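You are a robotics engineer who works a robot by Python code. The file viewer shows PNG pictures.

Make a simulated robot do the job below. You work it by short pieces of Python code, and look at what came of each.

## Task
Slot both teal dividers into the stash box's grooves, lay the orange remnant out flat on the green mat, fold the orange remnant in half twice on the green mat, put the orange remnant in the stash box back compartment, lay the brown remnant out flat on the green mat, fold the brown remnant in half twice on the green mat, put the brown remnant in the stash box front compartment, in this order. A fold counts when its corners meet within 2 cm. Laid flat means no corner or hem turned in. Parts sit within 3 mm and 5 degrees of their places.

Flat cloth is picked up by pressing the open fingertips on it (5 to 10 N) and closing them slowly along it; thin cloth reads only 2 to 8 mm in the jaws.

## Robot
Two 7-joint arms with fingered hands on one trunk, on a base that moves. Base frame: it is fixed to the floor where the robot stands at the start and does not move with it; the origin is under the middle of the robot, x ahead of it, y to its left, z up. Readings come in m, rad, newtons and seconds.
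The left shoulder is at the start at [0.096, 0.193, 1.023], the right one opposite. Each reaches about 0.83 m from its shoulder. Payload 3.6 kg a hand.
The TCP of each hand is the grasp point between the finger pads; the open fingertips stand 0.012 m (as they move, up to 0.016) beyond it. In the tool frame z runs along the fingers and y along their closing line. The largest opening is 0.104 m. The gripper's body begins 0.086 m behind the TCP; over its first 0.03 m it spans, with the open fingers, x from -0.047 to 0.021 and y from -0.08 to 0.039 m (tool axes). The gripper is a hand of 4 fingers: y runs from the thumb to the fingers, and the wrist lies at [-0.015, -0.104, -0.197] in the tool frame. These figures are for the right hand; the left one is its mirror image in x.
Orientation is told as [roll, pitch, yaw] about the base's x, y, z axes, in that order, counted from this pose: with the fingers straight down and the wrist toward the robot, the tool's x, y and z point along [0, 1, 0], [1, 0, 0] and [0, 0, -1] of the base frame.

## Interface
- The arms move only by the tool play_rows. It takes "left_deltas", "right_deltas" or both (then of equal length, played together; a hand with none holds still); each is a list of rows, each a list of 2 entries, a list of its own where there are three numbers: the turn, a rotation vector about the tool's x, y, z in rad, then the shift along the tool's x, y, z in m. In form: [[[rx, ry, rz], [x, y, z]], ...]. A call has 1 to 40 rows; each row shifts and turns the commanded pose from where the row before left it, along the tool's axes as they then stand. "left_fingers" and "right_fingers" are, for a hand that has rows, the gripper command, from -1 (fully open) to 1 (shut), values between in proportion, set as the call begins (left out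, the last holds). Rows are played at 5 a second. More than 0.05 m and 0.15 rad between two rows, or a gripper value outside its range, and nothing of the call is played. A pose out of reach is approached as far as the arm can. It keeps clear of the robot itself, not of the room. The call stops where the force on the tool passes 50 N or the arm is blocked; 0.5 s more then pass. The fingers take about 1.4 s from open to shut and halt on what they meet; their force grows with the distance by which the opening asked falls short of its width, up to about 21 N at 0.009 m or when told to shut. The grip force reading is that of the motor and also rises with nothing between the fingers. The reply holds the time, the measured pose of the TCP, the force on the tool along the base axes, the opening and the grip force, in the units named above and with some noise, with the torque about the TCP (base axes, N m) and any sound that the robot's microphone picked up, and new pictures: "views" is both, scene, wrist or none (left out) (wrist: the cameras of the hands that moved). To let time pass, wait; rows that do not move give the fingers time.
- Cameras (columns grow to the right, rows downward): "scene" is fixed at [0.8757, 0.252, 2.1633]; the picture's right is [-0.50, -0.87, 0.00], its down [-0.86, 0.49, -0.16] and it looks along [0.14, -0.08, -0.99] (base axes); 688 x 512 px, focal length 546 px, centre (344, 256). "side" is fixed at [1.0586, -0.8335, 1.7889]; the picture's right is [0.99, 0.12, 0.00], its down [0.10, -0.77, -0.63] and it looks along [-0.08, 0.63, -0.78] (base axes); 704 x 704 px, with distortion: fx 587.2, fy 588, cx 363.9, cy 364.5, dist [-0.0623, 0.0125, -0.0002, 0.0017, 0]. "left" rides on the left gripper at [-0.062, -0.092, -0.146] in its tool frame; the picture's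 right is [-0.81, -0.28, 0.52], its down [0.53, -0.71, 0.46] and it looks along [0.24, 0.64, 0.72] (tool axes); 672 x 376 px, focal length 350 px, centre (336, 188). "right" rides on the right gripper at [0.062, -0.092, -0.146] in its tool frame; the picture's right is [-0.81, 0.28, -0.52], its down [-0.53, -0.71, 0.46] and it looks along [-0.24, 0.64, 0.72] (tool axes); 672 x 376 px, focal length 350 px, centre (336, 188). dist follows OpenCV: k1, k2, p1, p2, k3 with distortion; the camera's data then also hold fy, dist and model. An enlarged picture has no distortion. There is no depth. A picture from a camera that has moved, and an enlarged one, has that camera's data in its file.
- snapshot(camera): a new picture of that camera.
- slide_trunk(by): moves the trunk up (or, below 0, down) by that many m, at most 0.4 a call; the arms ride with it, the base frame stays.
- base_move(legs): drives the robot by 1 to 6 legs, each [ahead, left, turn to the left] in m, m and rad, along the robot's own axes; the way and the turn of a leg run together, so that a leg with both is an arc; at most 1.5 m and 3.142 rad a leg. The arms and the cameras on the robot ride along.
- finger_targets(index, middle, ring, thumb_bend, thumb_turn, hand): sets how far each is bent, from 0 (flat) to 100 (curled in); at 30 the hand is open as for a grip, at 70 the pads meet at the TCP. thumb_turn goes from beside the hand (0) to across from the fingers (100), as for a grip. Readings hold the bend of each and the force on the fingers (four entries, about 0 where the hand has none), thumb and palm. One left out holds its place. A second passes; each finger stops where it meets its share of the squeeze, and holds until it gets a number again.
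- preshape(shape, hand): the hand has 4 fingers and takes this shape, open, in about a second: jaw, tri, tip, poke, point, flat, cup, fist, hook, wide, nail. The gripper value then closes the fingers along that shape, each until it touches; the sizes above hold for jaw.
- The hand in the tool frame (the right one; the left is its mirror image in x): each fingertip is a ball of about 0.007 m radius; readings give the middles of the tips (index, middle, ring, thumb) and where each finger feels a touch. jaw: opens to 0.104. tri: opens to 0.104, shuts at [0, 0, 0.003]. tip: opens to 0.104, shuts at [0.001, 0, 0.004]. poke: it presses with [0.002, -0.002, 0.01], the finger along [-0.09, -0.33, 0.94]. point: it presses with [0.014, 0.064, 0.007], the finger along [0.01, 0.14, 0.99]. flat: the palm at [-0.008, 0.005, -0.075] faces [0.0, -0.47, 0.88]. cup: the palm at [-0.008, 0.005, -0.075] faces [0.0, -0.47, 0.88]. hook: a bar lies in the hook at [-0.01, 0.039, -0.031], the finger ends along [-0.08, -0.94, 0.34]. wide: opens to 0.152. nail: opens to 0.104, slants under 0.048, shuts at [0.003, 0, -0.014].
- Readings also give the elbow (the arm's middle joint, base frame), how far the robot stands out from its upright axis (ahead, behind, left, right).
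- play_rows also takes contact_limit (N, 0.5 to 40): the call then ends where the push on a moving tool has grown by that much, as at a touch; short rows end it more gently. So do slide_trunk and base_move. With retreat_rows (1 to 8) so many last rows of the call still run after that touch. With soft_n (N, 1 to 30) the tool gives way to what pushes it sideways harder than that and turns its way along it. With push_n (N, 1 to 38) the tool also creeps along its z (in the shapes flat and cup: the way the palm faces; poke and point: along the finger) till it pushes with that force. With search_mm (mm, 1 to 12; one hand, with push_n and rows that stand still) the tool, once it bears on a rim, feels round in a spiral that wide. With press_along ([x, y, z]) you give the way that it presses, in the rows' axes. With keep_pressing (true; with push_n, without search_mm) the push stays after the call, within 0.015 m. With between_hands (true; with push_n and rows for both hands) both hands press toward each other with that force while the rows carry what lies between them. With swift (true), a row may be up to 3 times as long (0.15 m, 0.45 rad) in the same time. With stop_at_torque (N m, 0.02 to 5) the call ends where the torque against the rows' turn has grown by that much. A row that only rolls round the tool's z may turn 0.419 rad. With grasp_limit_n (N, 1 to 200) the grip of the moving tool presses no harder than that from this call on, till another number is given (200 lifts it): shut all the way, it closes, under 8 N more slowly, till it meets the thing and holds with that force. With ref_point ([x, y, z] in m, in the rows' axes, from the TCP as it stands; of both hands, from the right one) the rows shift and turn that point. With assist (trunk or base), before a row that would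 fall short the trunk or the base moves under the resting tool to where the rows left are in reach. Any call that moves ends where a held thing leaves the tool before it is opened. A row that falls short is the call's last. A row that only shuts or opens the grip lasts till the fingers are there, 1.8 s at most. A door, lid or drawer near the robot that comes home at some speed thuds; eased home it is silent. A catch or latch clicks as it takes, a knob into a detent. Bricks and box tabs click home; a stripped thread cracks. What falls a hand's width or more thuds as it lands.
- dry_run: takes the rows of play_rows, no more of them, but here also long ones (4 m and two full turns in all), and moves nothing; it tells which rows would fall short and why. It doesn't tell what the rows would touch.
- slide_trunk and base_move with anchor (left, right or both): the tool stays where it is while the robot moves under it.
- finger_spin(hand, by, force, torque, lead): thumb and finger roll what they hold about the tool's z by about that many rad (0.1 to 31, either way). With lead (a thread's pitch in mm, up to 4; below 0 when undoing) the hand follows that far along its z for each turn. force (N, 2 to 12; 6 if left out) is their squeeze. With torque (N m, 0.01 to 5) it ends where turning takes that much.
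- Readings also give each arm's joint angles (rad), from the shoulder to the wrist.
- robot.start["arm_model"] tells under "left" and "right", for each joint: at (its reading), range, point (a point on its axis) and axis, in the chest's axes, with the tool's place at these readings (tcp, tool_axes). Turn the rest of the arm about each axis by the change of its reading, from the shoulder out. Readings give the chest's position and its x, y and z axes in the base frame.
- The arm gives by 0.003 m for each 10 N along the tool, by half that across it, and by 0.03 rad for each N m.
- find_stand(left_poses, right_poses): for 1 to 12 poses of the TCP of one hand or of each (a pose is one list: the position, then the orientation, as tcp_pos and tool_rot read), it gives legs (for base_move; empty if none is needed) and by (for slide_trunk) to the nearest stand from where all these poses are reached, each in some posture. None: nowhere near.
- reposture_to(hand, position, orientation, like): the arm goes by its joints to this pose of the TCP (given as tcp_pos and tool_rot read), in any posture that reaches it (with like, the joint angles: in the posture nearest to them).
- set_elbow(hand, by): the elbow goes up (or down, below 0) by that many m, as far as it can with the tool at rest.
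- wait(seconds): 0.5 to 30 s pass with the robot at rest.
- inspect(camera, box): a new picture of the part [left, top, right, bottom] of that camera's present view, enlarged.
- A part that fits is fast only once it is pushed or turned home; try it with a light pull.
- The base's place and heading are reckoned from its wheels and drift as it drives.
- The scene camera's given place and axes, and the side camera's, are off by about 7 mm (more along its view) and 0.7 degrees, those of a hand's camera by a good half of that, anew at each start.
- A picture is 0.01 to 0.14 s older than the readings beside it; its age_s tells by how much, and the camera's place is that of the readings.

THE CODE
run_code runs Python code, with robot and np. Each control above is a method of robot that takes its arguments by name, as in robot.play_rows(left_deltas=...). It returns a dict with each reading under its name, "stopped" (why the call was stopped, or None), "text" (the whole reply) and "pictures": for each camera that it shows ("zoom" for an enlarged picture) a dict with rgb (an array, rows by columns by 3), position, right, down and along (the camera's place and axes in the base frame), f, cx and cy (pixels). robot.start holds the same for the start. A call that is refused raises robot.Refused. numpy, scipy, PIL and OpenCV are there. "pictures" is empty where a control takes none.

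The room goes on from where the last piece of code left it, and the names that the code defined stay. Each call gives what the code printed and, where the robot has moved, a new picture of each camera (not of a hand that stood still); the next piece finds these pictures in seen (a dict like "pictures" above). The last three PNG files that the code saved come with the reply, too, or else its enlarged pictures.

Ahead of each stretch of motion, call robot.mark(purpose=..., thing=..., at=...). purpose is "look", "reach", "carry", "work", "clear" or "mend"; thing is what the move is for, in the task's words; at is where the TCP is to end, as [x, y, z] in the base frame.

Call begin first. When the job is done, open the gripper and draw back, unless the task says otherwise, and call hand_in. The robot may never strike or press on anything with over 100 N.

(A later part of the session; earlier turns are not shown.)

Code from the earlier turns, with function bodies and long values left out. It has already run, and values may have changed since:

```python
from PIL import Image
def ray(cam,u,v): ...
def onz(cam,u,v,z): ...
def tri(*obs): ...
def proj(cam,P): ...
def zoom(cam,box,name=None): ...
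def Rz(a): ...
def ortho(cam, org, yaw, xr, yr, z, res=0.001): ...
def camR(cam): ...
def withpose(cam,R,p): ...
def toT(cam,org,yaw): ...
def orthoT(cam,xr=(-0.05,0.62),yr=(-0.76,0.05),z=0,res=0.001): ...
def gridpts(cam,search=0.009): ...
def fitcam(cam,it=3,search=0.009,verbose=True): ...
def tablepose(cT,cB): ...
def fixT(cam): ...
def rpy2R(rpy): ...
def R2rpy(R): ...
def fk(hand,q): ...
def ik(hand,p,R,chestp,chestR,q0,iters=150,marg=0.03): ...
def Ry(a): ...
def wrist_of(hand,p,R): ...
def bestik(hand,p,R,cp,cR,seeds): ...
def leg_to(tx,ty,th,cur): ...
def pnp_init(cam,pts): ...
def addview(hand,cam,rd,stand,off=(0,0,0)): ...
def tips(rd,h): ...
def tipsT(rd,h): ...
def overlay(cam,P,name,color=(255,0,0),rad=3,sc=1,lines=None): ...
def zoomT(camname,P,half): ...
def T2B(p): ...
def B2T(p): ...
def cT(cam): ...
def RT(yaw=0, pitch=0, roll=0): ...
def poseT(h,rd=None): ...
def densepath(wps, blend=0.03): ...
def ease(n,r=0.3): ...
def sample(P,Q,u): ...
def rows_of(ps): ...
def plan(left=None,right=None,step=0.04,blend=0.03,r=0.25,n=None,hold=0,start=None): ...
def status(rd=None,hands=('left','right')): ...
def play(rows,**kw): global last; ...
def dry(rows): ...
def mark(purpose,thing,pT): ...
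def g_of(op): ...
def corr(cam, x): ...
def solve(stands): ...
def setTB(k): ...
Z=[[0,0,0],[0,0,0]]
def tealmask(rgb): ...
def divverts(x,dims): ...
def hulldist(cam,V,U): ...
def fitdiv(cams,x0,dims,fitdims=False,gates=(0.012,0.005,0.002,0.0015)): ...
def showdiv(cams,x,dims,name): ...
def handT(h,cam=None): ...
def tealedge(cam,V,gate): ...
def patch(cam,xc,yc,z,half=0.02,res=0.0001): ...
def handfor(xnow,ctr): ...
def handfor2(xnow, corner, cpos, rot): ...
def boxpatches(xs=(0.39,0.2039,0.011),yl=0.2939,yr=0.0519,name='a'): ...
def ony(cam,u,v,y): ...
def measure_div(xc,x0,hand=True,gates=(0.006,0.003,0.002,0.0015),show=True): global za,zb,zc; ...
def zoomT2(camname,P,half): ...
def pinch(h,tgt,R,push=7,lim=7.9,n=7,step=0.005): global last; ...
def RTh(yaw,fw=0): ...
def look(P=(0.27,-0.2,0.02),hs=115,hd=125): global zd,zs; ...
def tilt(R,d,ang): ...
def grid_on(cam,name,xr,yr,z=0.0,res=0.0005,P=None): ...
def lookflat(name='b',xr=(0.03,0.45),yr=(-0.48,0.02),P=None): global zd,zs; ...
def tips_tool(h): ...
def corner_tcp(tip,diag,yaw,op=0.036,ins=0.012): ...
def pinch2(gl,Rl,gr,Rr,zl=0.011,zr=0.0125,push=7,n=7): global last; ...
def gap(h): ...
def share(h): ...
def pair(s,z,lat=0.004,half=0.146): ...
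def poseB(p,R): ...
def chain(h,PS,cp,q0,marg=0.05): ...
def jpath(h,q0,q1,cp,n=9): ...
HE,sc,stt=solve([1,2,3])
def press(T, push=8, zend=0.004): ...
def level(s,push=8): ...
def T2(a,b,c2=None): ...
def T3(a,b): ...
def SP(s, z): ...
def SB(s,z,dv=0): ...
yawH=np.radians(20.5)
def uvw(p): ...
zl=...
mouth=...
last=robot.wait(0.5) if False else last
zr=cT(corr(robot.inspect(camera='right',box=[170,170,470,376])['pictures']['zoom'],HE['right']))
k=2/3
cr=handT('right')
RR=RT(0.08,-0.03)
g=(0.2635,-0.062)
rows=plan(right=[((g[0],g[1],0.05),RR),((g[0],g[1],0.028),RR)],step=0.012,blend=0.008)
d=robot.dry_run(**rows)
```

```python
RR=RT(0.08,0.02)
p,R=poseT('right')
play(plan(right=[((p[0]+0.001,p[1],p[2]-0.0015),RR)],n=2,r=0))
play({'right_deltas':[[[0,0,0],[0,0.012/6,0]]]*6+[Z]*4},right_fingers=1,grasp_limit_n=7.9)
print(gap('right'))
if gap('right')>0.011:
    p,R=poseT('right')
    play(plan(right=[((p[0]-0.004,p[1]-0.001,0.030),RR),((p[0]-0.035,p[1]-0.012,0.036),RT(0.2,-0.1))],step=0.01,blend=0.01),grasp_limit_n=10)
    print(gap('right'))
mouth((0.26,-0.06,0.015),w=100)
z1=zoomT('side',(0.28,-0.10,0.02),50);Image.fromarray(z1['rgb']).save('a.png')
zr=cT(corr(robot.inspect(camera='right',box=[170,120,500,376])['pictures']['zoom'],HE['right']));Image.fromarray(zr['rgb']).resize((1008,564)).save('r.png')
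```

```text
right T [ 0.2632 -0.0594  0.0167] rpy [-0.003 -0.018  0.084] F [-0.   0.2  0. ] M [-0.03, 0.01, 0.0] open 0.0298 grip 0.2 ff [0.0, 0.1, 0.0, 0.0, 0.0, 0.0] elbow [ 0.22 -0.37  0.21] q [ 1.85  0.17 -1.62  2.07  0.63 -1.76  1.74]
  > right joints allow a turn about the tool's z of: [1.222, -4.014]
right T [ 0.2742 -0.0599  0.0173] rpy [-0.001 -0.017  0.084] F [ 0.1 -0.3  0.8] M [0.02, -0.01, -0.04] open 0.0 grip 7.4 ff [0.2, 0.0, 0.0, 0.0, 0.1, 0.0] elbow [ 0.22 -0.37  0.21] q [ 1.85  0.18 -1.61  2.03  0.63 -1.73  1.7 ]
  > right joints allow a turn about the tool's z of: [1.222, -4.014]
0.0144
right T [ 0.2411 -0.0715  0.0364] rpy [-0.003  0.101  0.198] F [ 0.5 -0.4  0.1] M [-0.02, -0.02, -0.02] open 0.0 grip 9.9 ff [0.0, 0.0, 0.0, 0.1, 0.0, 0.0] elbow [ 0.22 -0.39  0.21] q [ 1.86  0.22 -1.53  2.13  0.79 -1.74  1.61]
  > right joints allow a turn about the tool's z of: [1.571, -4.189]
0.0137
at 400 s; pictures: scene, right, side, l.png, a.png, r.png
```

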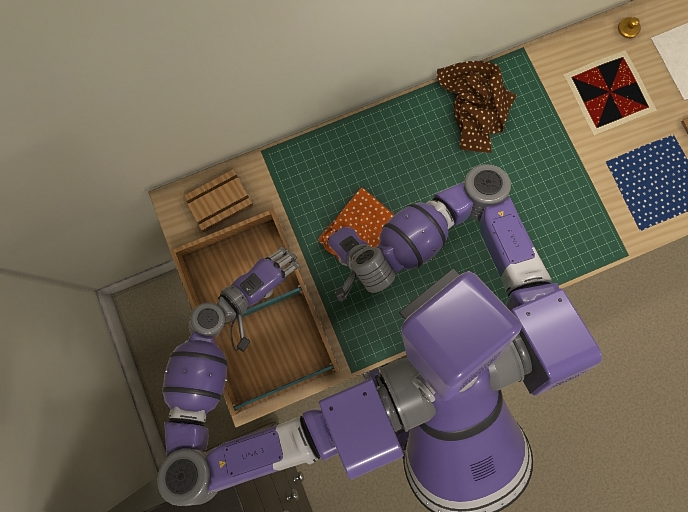

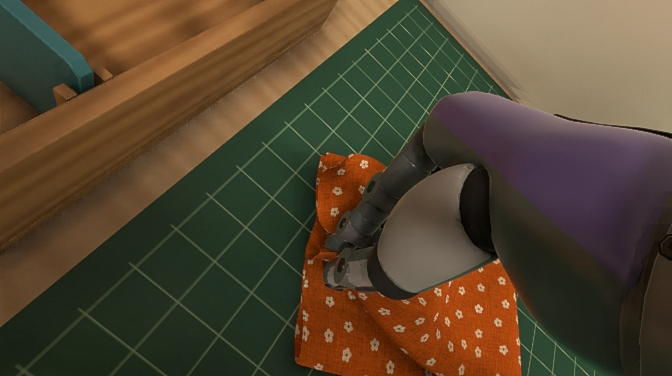

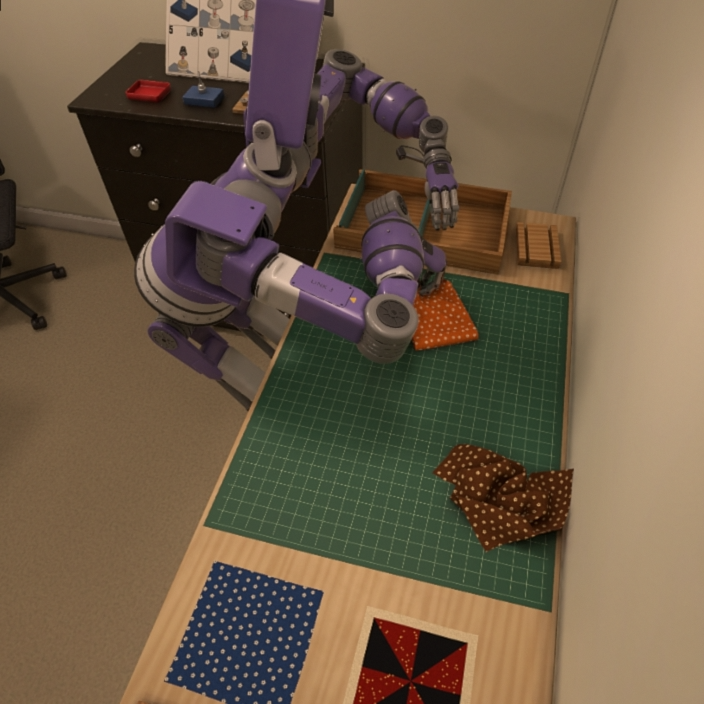

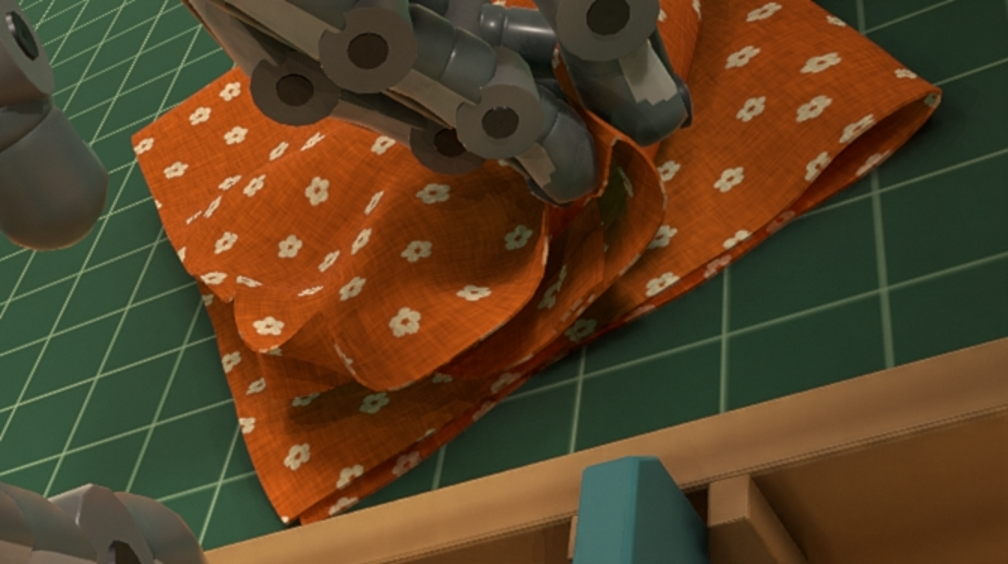

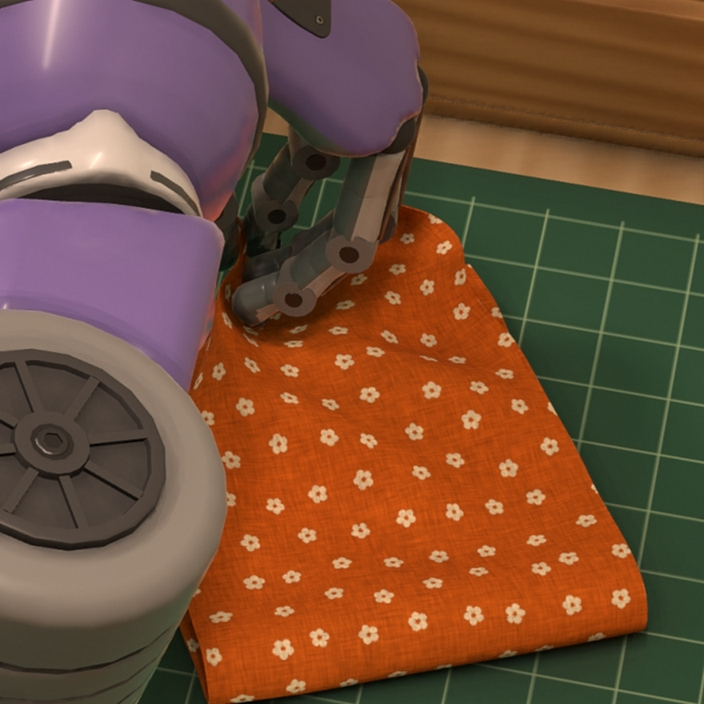

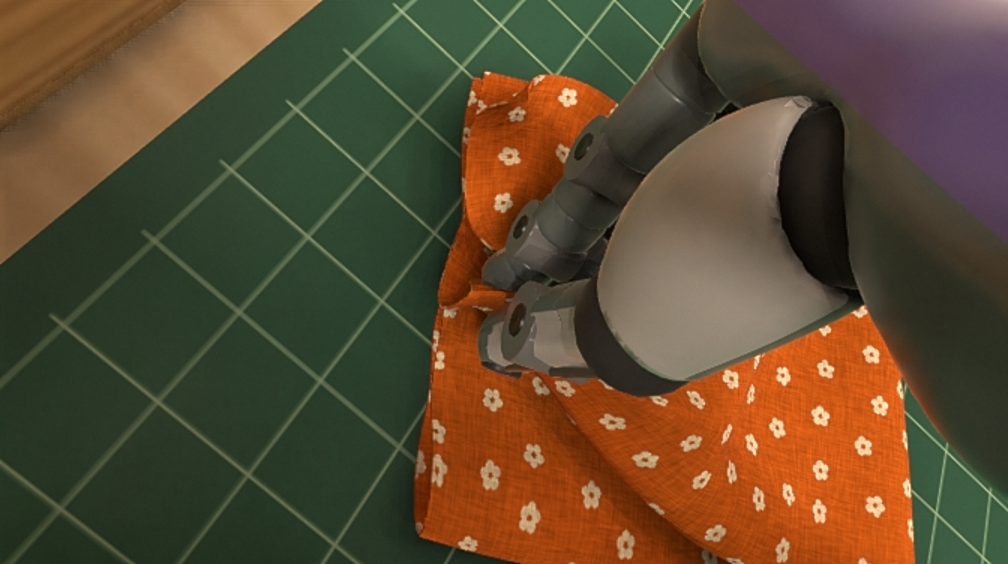

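```python
print(uvw(poseT('right')[0]))
rows=plan(right=[(SB(0.014,0.036,-0.040),RT(0.33,-0.42)),(SB(0.014,0.028,-0.040),RT(yawH,-0.45)),(SB(0.014,0.021,-0.028),RT(yawH,-0.45))],step=0.009,blend=0.006)
d=robot.dry_run(**rows);print(d['text'].split('\n')[0:1])
play(rows)
mouth((0.245,-0.07,0.015),w=90)
zr=cT(corr(robot.inspect(camera='right',box=[200,150,500,376])['pictures']['zoom'],HE['right']));Image.fromarray(zr['rgb']).resize((1008,564)).save('r.png')
```

```text
[-0.0261  0.0073  0.0364]
['every row is in reach']
right T [ 0.2409 -0.0795  0.0194] rpy [0.003 0.443 0.356] F [ 0.3 -0.1  1.7] M [0.01, 0.0, -0.01] open 0.0 grip 9.9 ff [0.1, 0.0, 0.0, 0.1, 0.0, 0.0] elbow [ 0.23 -0.38  0.21] q [ 1.84  0.22 -1.45  1.87  1.13 -1.64  1.25]
  > right joints allow a turn about the tool's z of: [1.222, -2.443]
at 405 s; pictures: scene, right, side, l.png, r.png
```

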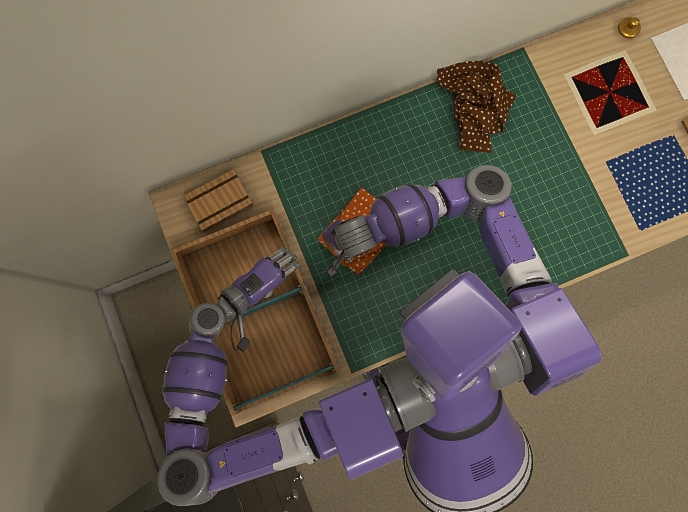

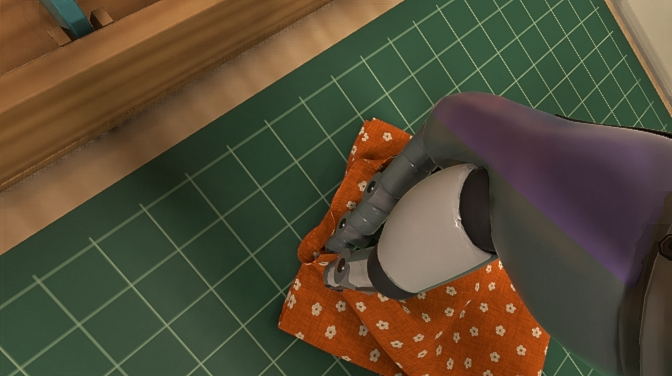

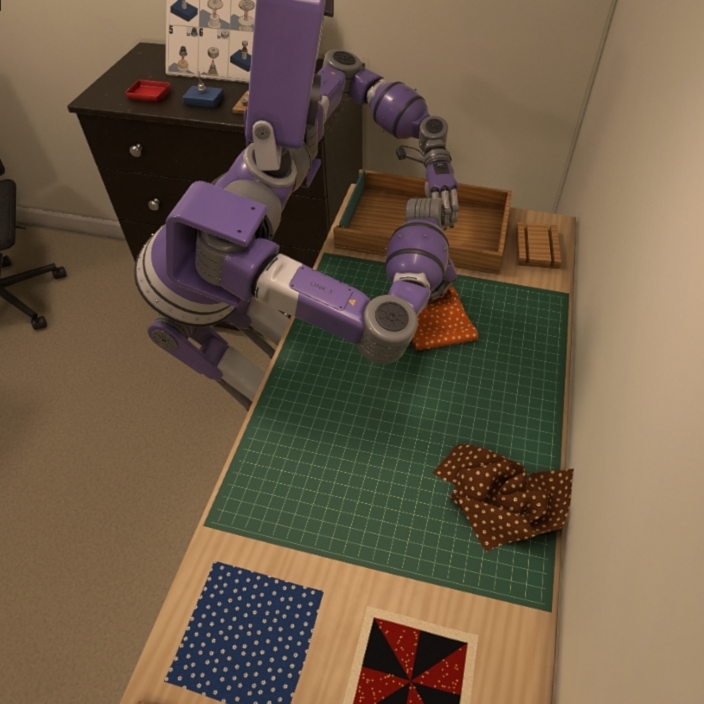

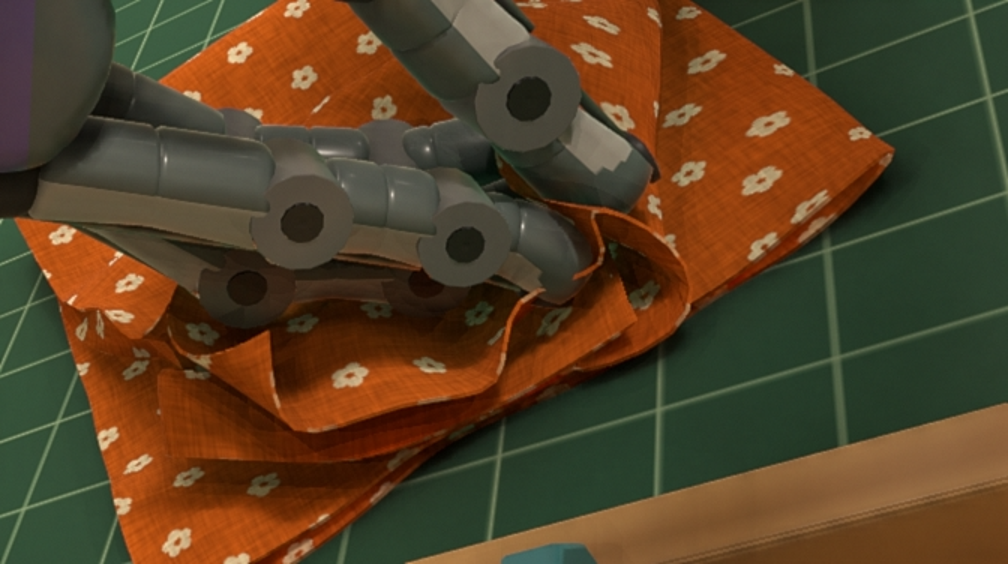

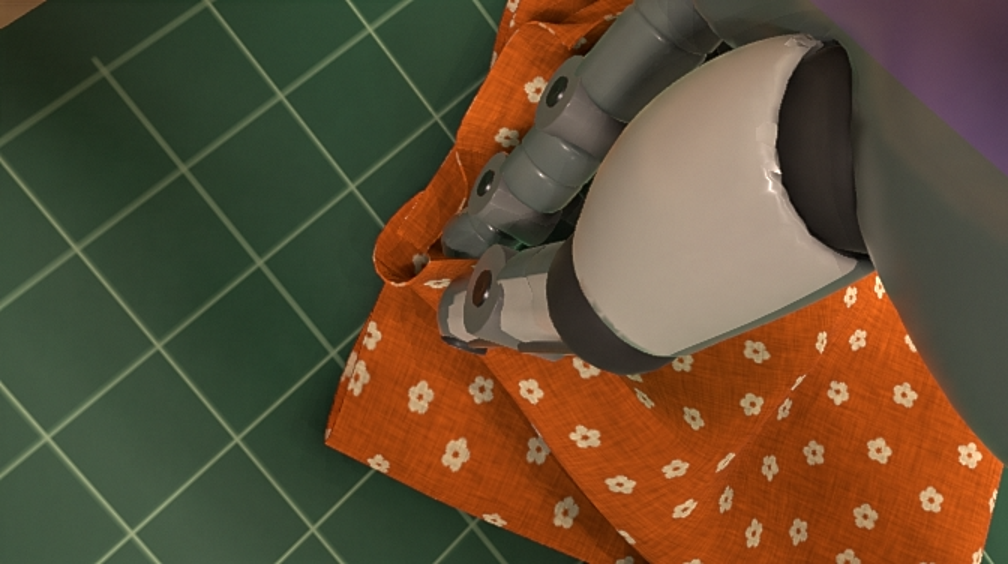

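```python
play(plan(right=[(SB(0.014,0.022,-0.042),RT(yawH,-0.3))],n=5,r=0),right_fingers=g_of(0.028))
play(plan(right=[(SB(0.016,0.045,-0.04),RT(yawH,-0.2)),(SB(0.02,0.075,-0.01),RT(yawH,0.0))],step=0.016,blend=0.01))
mouth((0.26,-0.06,0.015),w=100)
zr=cT(corr(robot.inspect(camera='right',box=[170,170,500,376])['pictures']['zoom'],HE['right']));Image.fromarray(zr['rgb']).resize((1008,564)).save('r.png')
```

```text
right T [ 0.2282 -0.0825  0.0226] rpy [-0.004  0.306  0.359] F [ 0.5 -0.2 -0.4] M [0.0, 0.01, 0.01] open 0.0296 grip 0.0 ff [0.1, 0.0, 0.0, 0.0, 0.0, 0.0] elbow [ 0.22 -0.4   0.22] q [ 1.86  0.26 -1.49  2.05  1.   -1.64  1.37]
  > right joints allow a turn about the tool's z of: [1.571, -3.665]
right T [ 0.261  -0.0794  0.0756] rpy [0.    0.001 0.357] F [ 1.3 -0.3 -1. ] M [0.0, 0.02, 0.0] open 0.0296 grip 0.0 ff [0.1, 0.0, 0.0, 0.0, 0.1, 0.0] elbow [ 0.22 -0.41  0.23] q [ 1.92  0.31 -1.47  2.2   0.79 -1.65  1.44]
  > right joints allow a turn about the tool's z of: [1.571, -4.189]
at 408 s; pictures: scene, right, side, l.png, r.png
```

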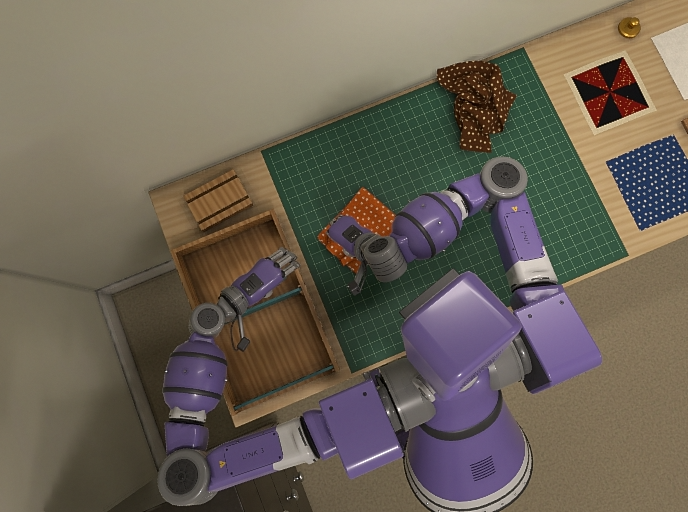

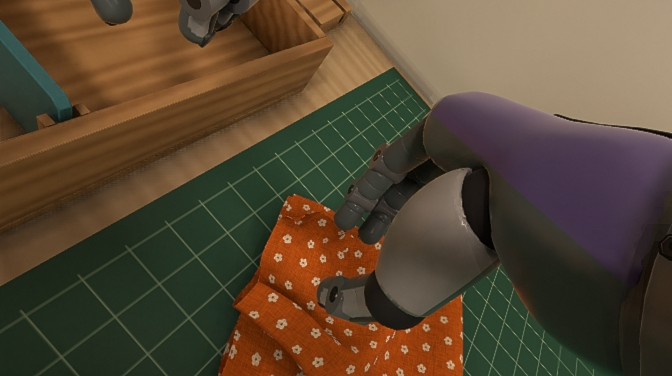

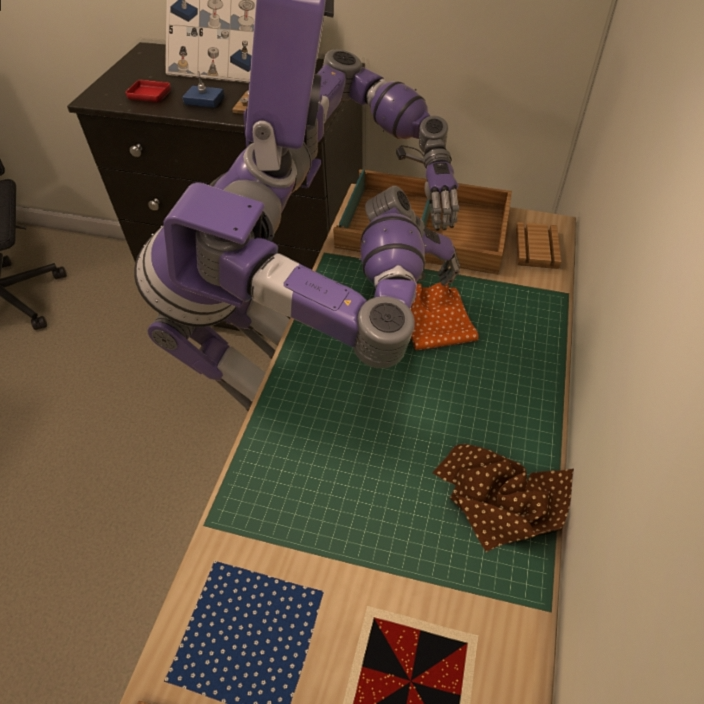

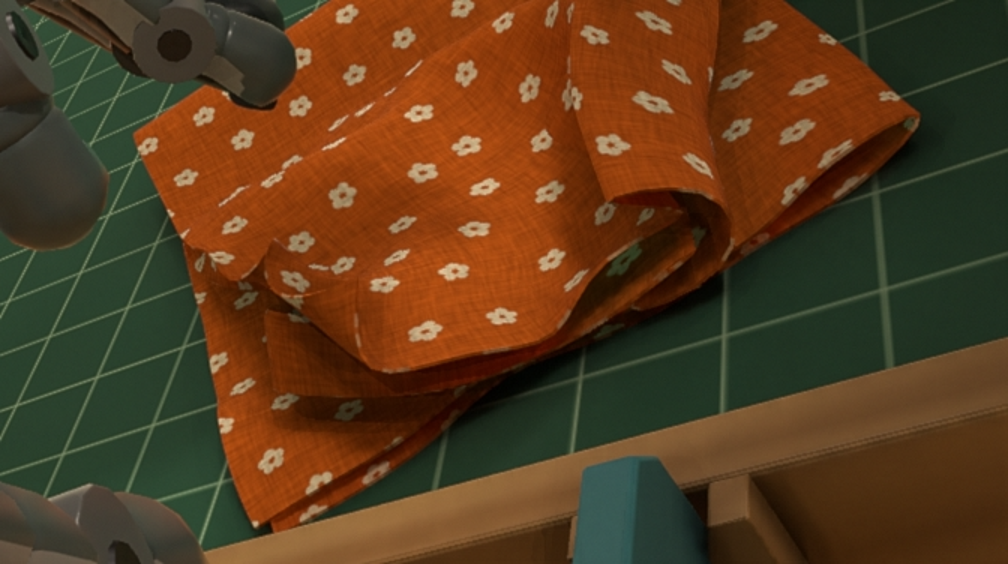

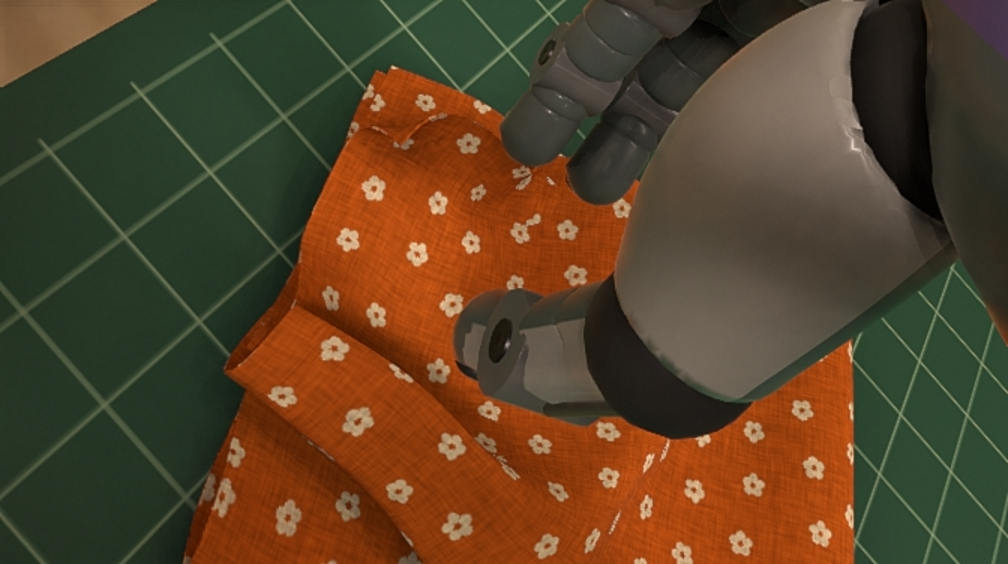

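```python
k=2/3
for nm,obs in dict(apex=[(zl,612*k,202*k),(zr,297*k,306*k)],
  bend=[(zl,728*k,225*k),(zr,225*k,372*k)],
  Bbend=[(zl,385*k,372*k),(zr,355*k,130*k)],
  Btip=[(zl,358*k,280*k),(zr,403*k,148*k)],
  fl1=[(zl,425*k,330*k),(zr,374*k,188*k)],
  fl2=[(zl,502*k,316*k),(zr,348*k,239*k)],
  fl3=[(zl,574*k,281*k),(zr,332*k,298*k)],
  basec=[(zl,255*k,528*k),(zr,391*k,67*k)],
  ).items():
    p,e=tri(*obs);print(nm,p,uvw(p),e)
print('base near',uvw(onz(zl,918*k,118*k,0.005)),'C',uvw(onz(zl,275*k,396*k,0.01)),uvw(onz(zl,268*k,312*k,0.012)))
```

```text
apex [ 0.237  -0.0608  0.024 ] [-0.0262 -0.0042  0.024 ] [0.0014, 0.0014]
bend [ 0.2219 -0.061   0.0122] [-0.0404 -0.0093  0.0122] [0.0006, 0.0006]
Bbend [ 0.279  -0.0395  0.0206] [ 0.0205 -0.0094  0.0206] [0.0017, 0.0017]
Btip [ 0.2786 -0.0505  0.0323] [0.0164 0.0008 0.0323] [0.0011, 0.0011]
fl1 [ 0.2753 -0.0532  0.0166] [0.0123 0.0022 0.0166] [0.0012, 0.0012]
fl2 [ 0.264  -0.0583  0.0109] [-0.      0.0029  0.0109] [0.0011, 0.0011]
fl3 [ 0.2525 -0.066   0.0079] [-0.0135  0.0061  0.0079] [0.001, 0.001]
basec [ 0.3149 -0.0312  0.0025] [ 0.0571 -0.0046  0.0025] [0.001, 0.001]
base near [-0.0756  0.0021  0.005 ] C [0.0446 0.0179 0.01  ] [0.0424 0.0445 0.012 ]
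at 408 s; pictures: none, as the robot has not moved
```

```python
mark('work','orange remnant',SB(0.018,0.014,-0.035))
play(plan(right=[(SB(0.018,0.045,-0.010),RT(yawH,0.08)),(SB(0.018,0.024,-0.003),RT(yawH,0.0))],step=0.01,blend=0.008),right_fingers=g_of(0.006),grasp_limit_n=200)
play(plan(right=[(SB(0.018,0.008,-0.003),RT(yawH,-0.04))],step=0.004,r=0),contact_limit=2)
P=tipsT(last,'right');print([uvw(q) for q in P]);print(share('right'))
mouth((0.25,-0.06,0.015),w=100)
```

```text
right T [ 0.2681 -0.0726  0.0223] rpy [ 0.007 -0.005  0.358] F [0.3 0.1 0. ] M [0.03, -0.01, 0.0] open 0.0076 grip 0.1 ff [0.0, 0.1, 0.0, 0.0, 0.0, 0.1] elbow [ 0.22 -0.41  0.21] q [ 1.83  0.31 -1.57  2.13  0.64 -1.55  1.44]
  > right joints allow a turn about the tool's z of: [1.571, -4.014]
STOPPED: stopped in row 4 (right hand): the force on the tool changed by as much as was asked; the commanded pose now lies on the row's line, as far along as the tool got
right T [ 0.2665 -0.0718  0.0147] rpy [0.    0.026 0.356] F [-0.2 -0.5  1. ] M [0.0, 0.03, -0.01] open 0.0063 grip 0.0 ff [0.0, 0.1, 0.0, 0.1, 0.0, 0.0] elbow [ 0.22 -0.41  0.21] q [ 1.85  0.3  -1.59  2.11  0.67 -1.54  1.44]
  > right joints allow a turn about the tool's z of: [1.571, -3.84]
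  > stopped in row 4 (right hand): the force on the tool changed by as much as was asked; the commanded pose now lies on the row's line, as far along as the tool got
[array([0.0078, 0.0104, 0.0107]), array([0.0075, 0.0272, 0.0108]), array([0.0083, 0.0436, 0.0145]), array([-0.0137,  0.0169,  0.0121])]
(-0.0292, 1.0)
at 411 s; pictures: scene, right, side, l.png
```

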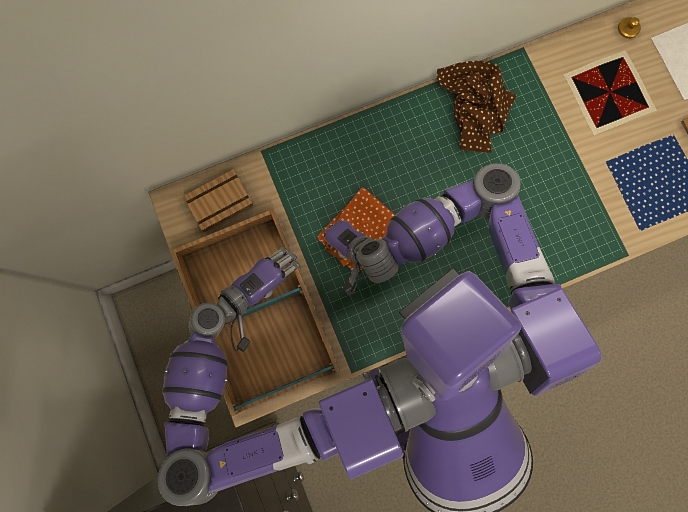

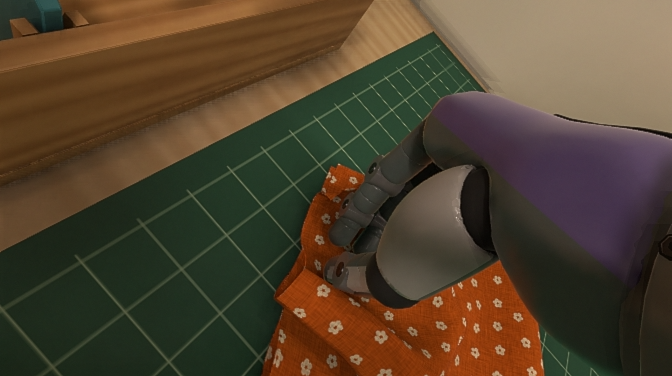

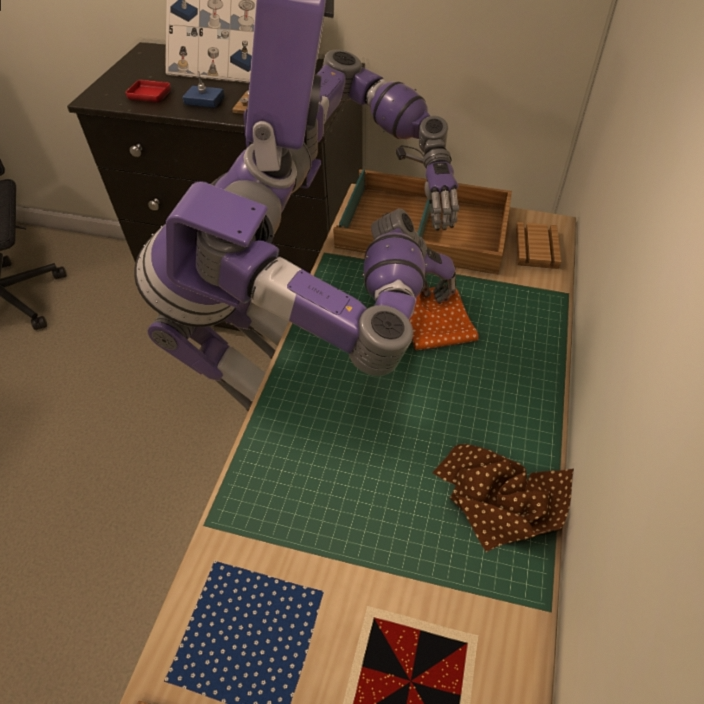

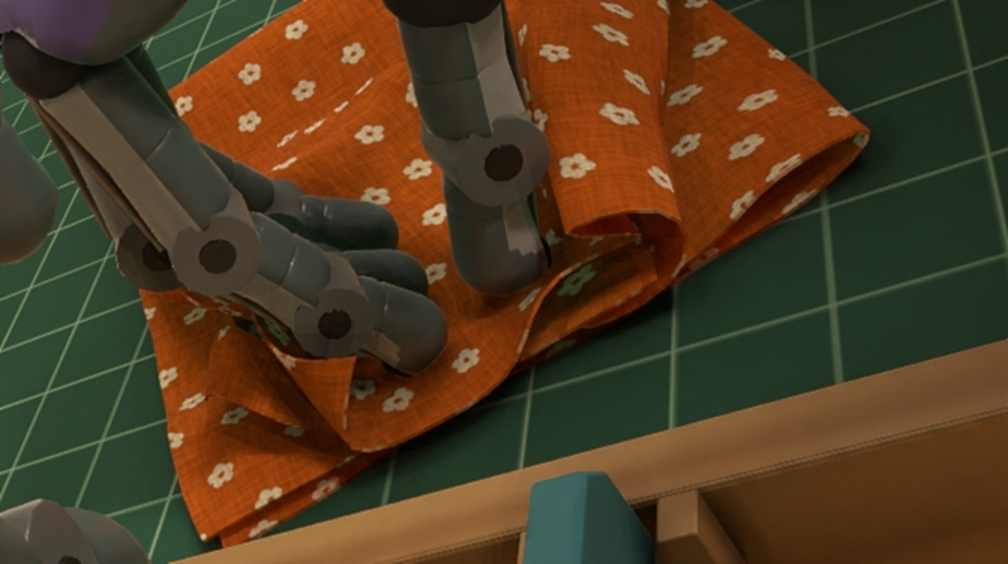

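```python
play({'right_deltas':[[[0.004,0,0],[0,-0.016/3,0]]]*3},push_n=3,right_fingers=g_of(0.038))
play({'right_deltas':[[[0.0,0,0],[0,-0.016/3,0]]]*3+[Z]},push_n=3,right_fingers=g_of(0.070))
P=tipsT(last,'right');print([uvw(q) for q in P]);print(share('right'))
mouth((0.25,-0.06,0.015),w=110)
zr=cT(corr(robot.inspect(camera='right',box=[170,130,520,376])['pictures']['zoom'],HE['right']));Image.fromarray(zr['rgb']).resize((1008,564)).save('r.png')
```

```text
right T [ 0.2507 -0.0775  0.0164] rpy [-0.004  0.039  0.358] F [ 0.9 -0.8  2.9] M [0.01, -0.06, -0.04] open 0.0426 grip 14.1 ff [0.0, 0.0, 0.1, 0.0, 0.0, 0.0] elbow [ 0.22 -0.41  0.21] q [ 1.84  0.31 -1.59  2.16  0.68 -1.58  1.47]
  > right joints allow a turn about the tool's z of: [1.571, -3.84]
right T [ 0.235  -0.0835  0.0155] rpy [-0.006  0.037  0.355] F [ 0.1 -0.3  3.7] M [0.0, -0.14, 0.0] open 0.0719 grip 0.0 ff [0.1, 0.1, 0.0, 0.0, 0.1, 0.0] elbow [ 0.22 -0.41  0.2 ] q [ 1.83  0.32 -1.6   2.22  0.66 -1.62  1.5 ]
  > right joints allow a turn about the tool's z of: [1.571, -3.84]
[array([0.0078, 0.0102, 0.0097]), array([0.0103, 0.0276, 0.01  ]), array([0.0075, 0.0443, 0.014 ]), array([-0.0796,  0.0161,  0.0135])]
(0.0368, 3.7)
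at 414 s; pictures: scene, right, side, l.png, r.png
```

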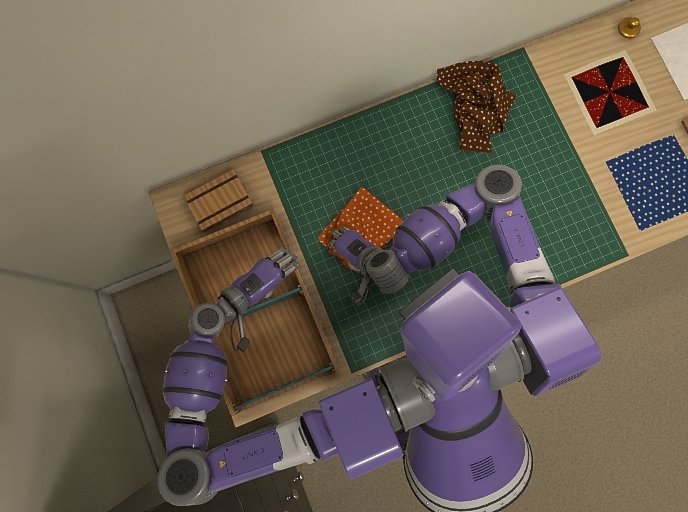

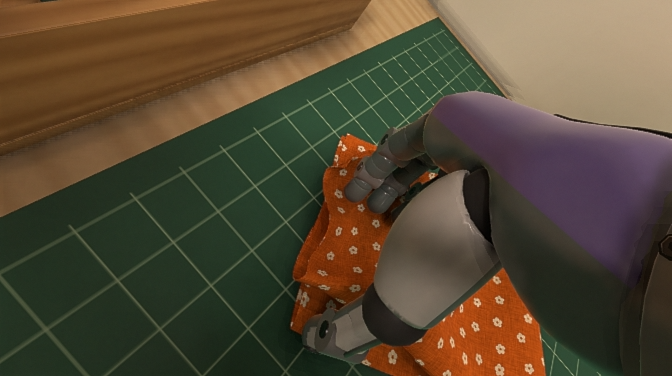

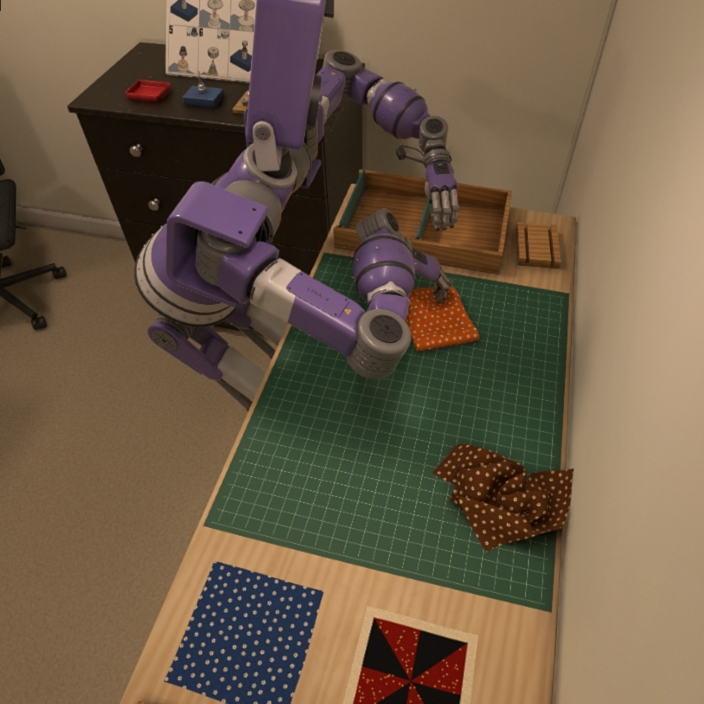

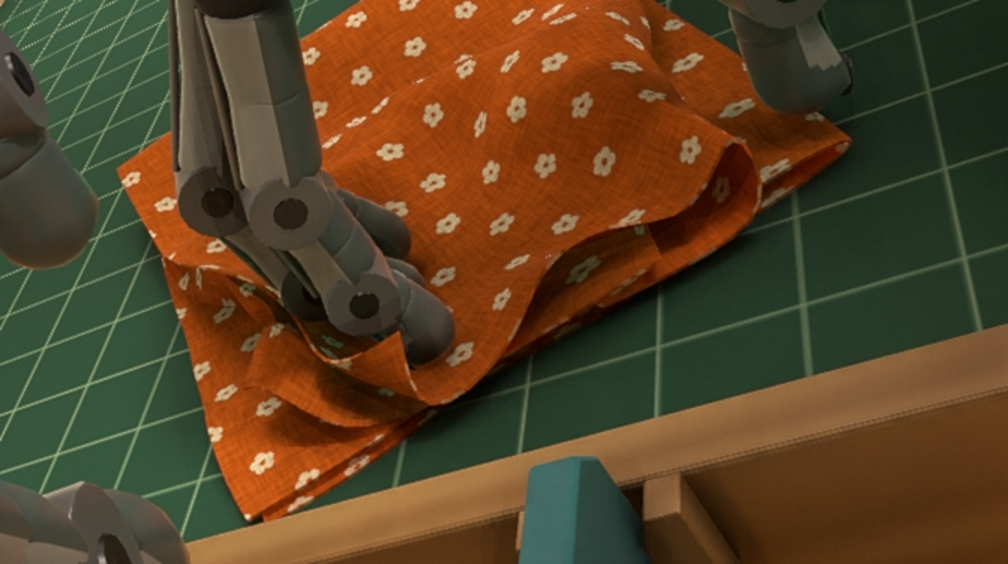

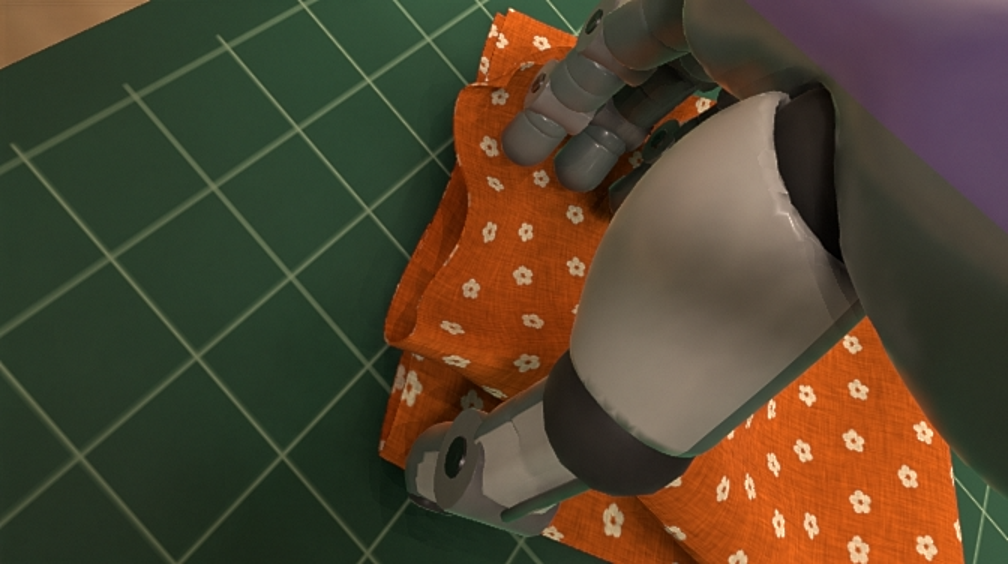

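```python
RR=RT(yawH,0.015,-0.15)
play(plan(right=[(SB(0.017,0.04,-0.034),RT(yawH,0.0)),(SB(0.014,0.058,0.0),RR)],step=0.014,blend=0.01))
mouth((0.255,-0.06,0.012),w=75)
Image.fromarray(zl['rgb']).resize((1344,752)).save('l.png')
zr=cT(corr(robot.inspect(camera='right',box=[190,170,450,376])['pictures']['zoom'],HE['right']));Image.fromarray(zr['rgb']).resize((1344,752)).save('r.png')
```

```text
right T [ 0.2697 -0.0671  0.0568] rpy [-0.146 -0.005  0.361] F [-0.   0.1  0. ] M [-0.03, -0.01, 0.01] open 0.0692 grip 0.1 ff [0.1, 0.0, 0.0, 0.0, 0.0, 0.1] elbow [ 0.23 -0.38  0.24] q [ 1.94  0.19 -1.55  2.1   0.74 -1.73  1.41]
  > right joints allow a turn about the tool's z of: [1.571, -4.014]
at 417 s; pictures: scene, right, side, l.png, r.png
```

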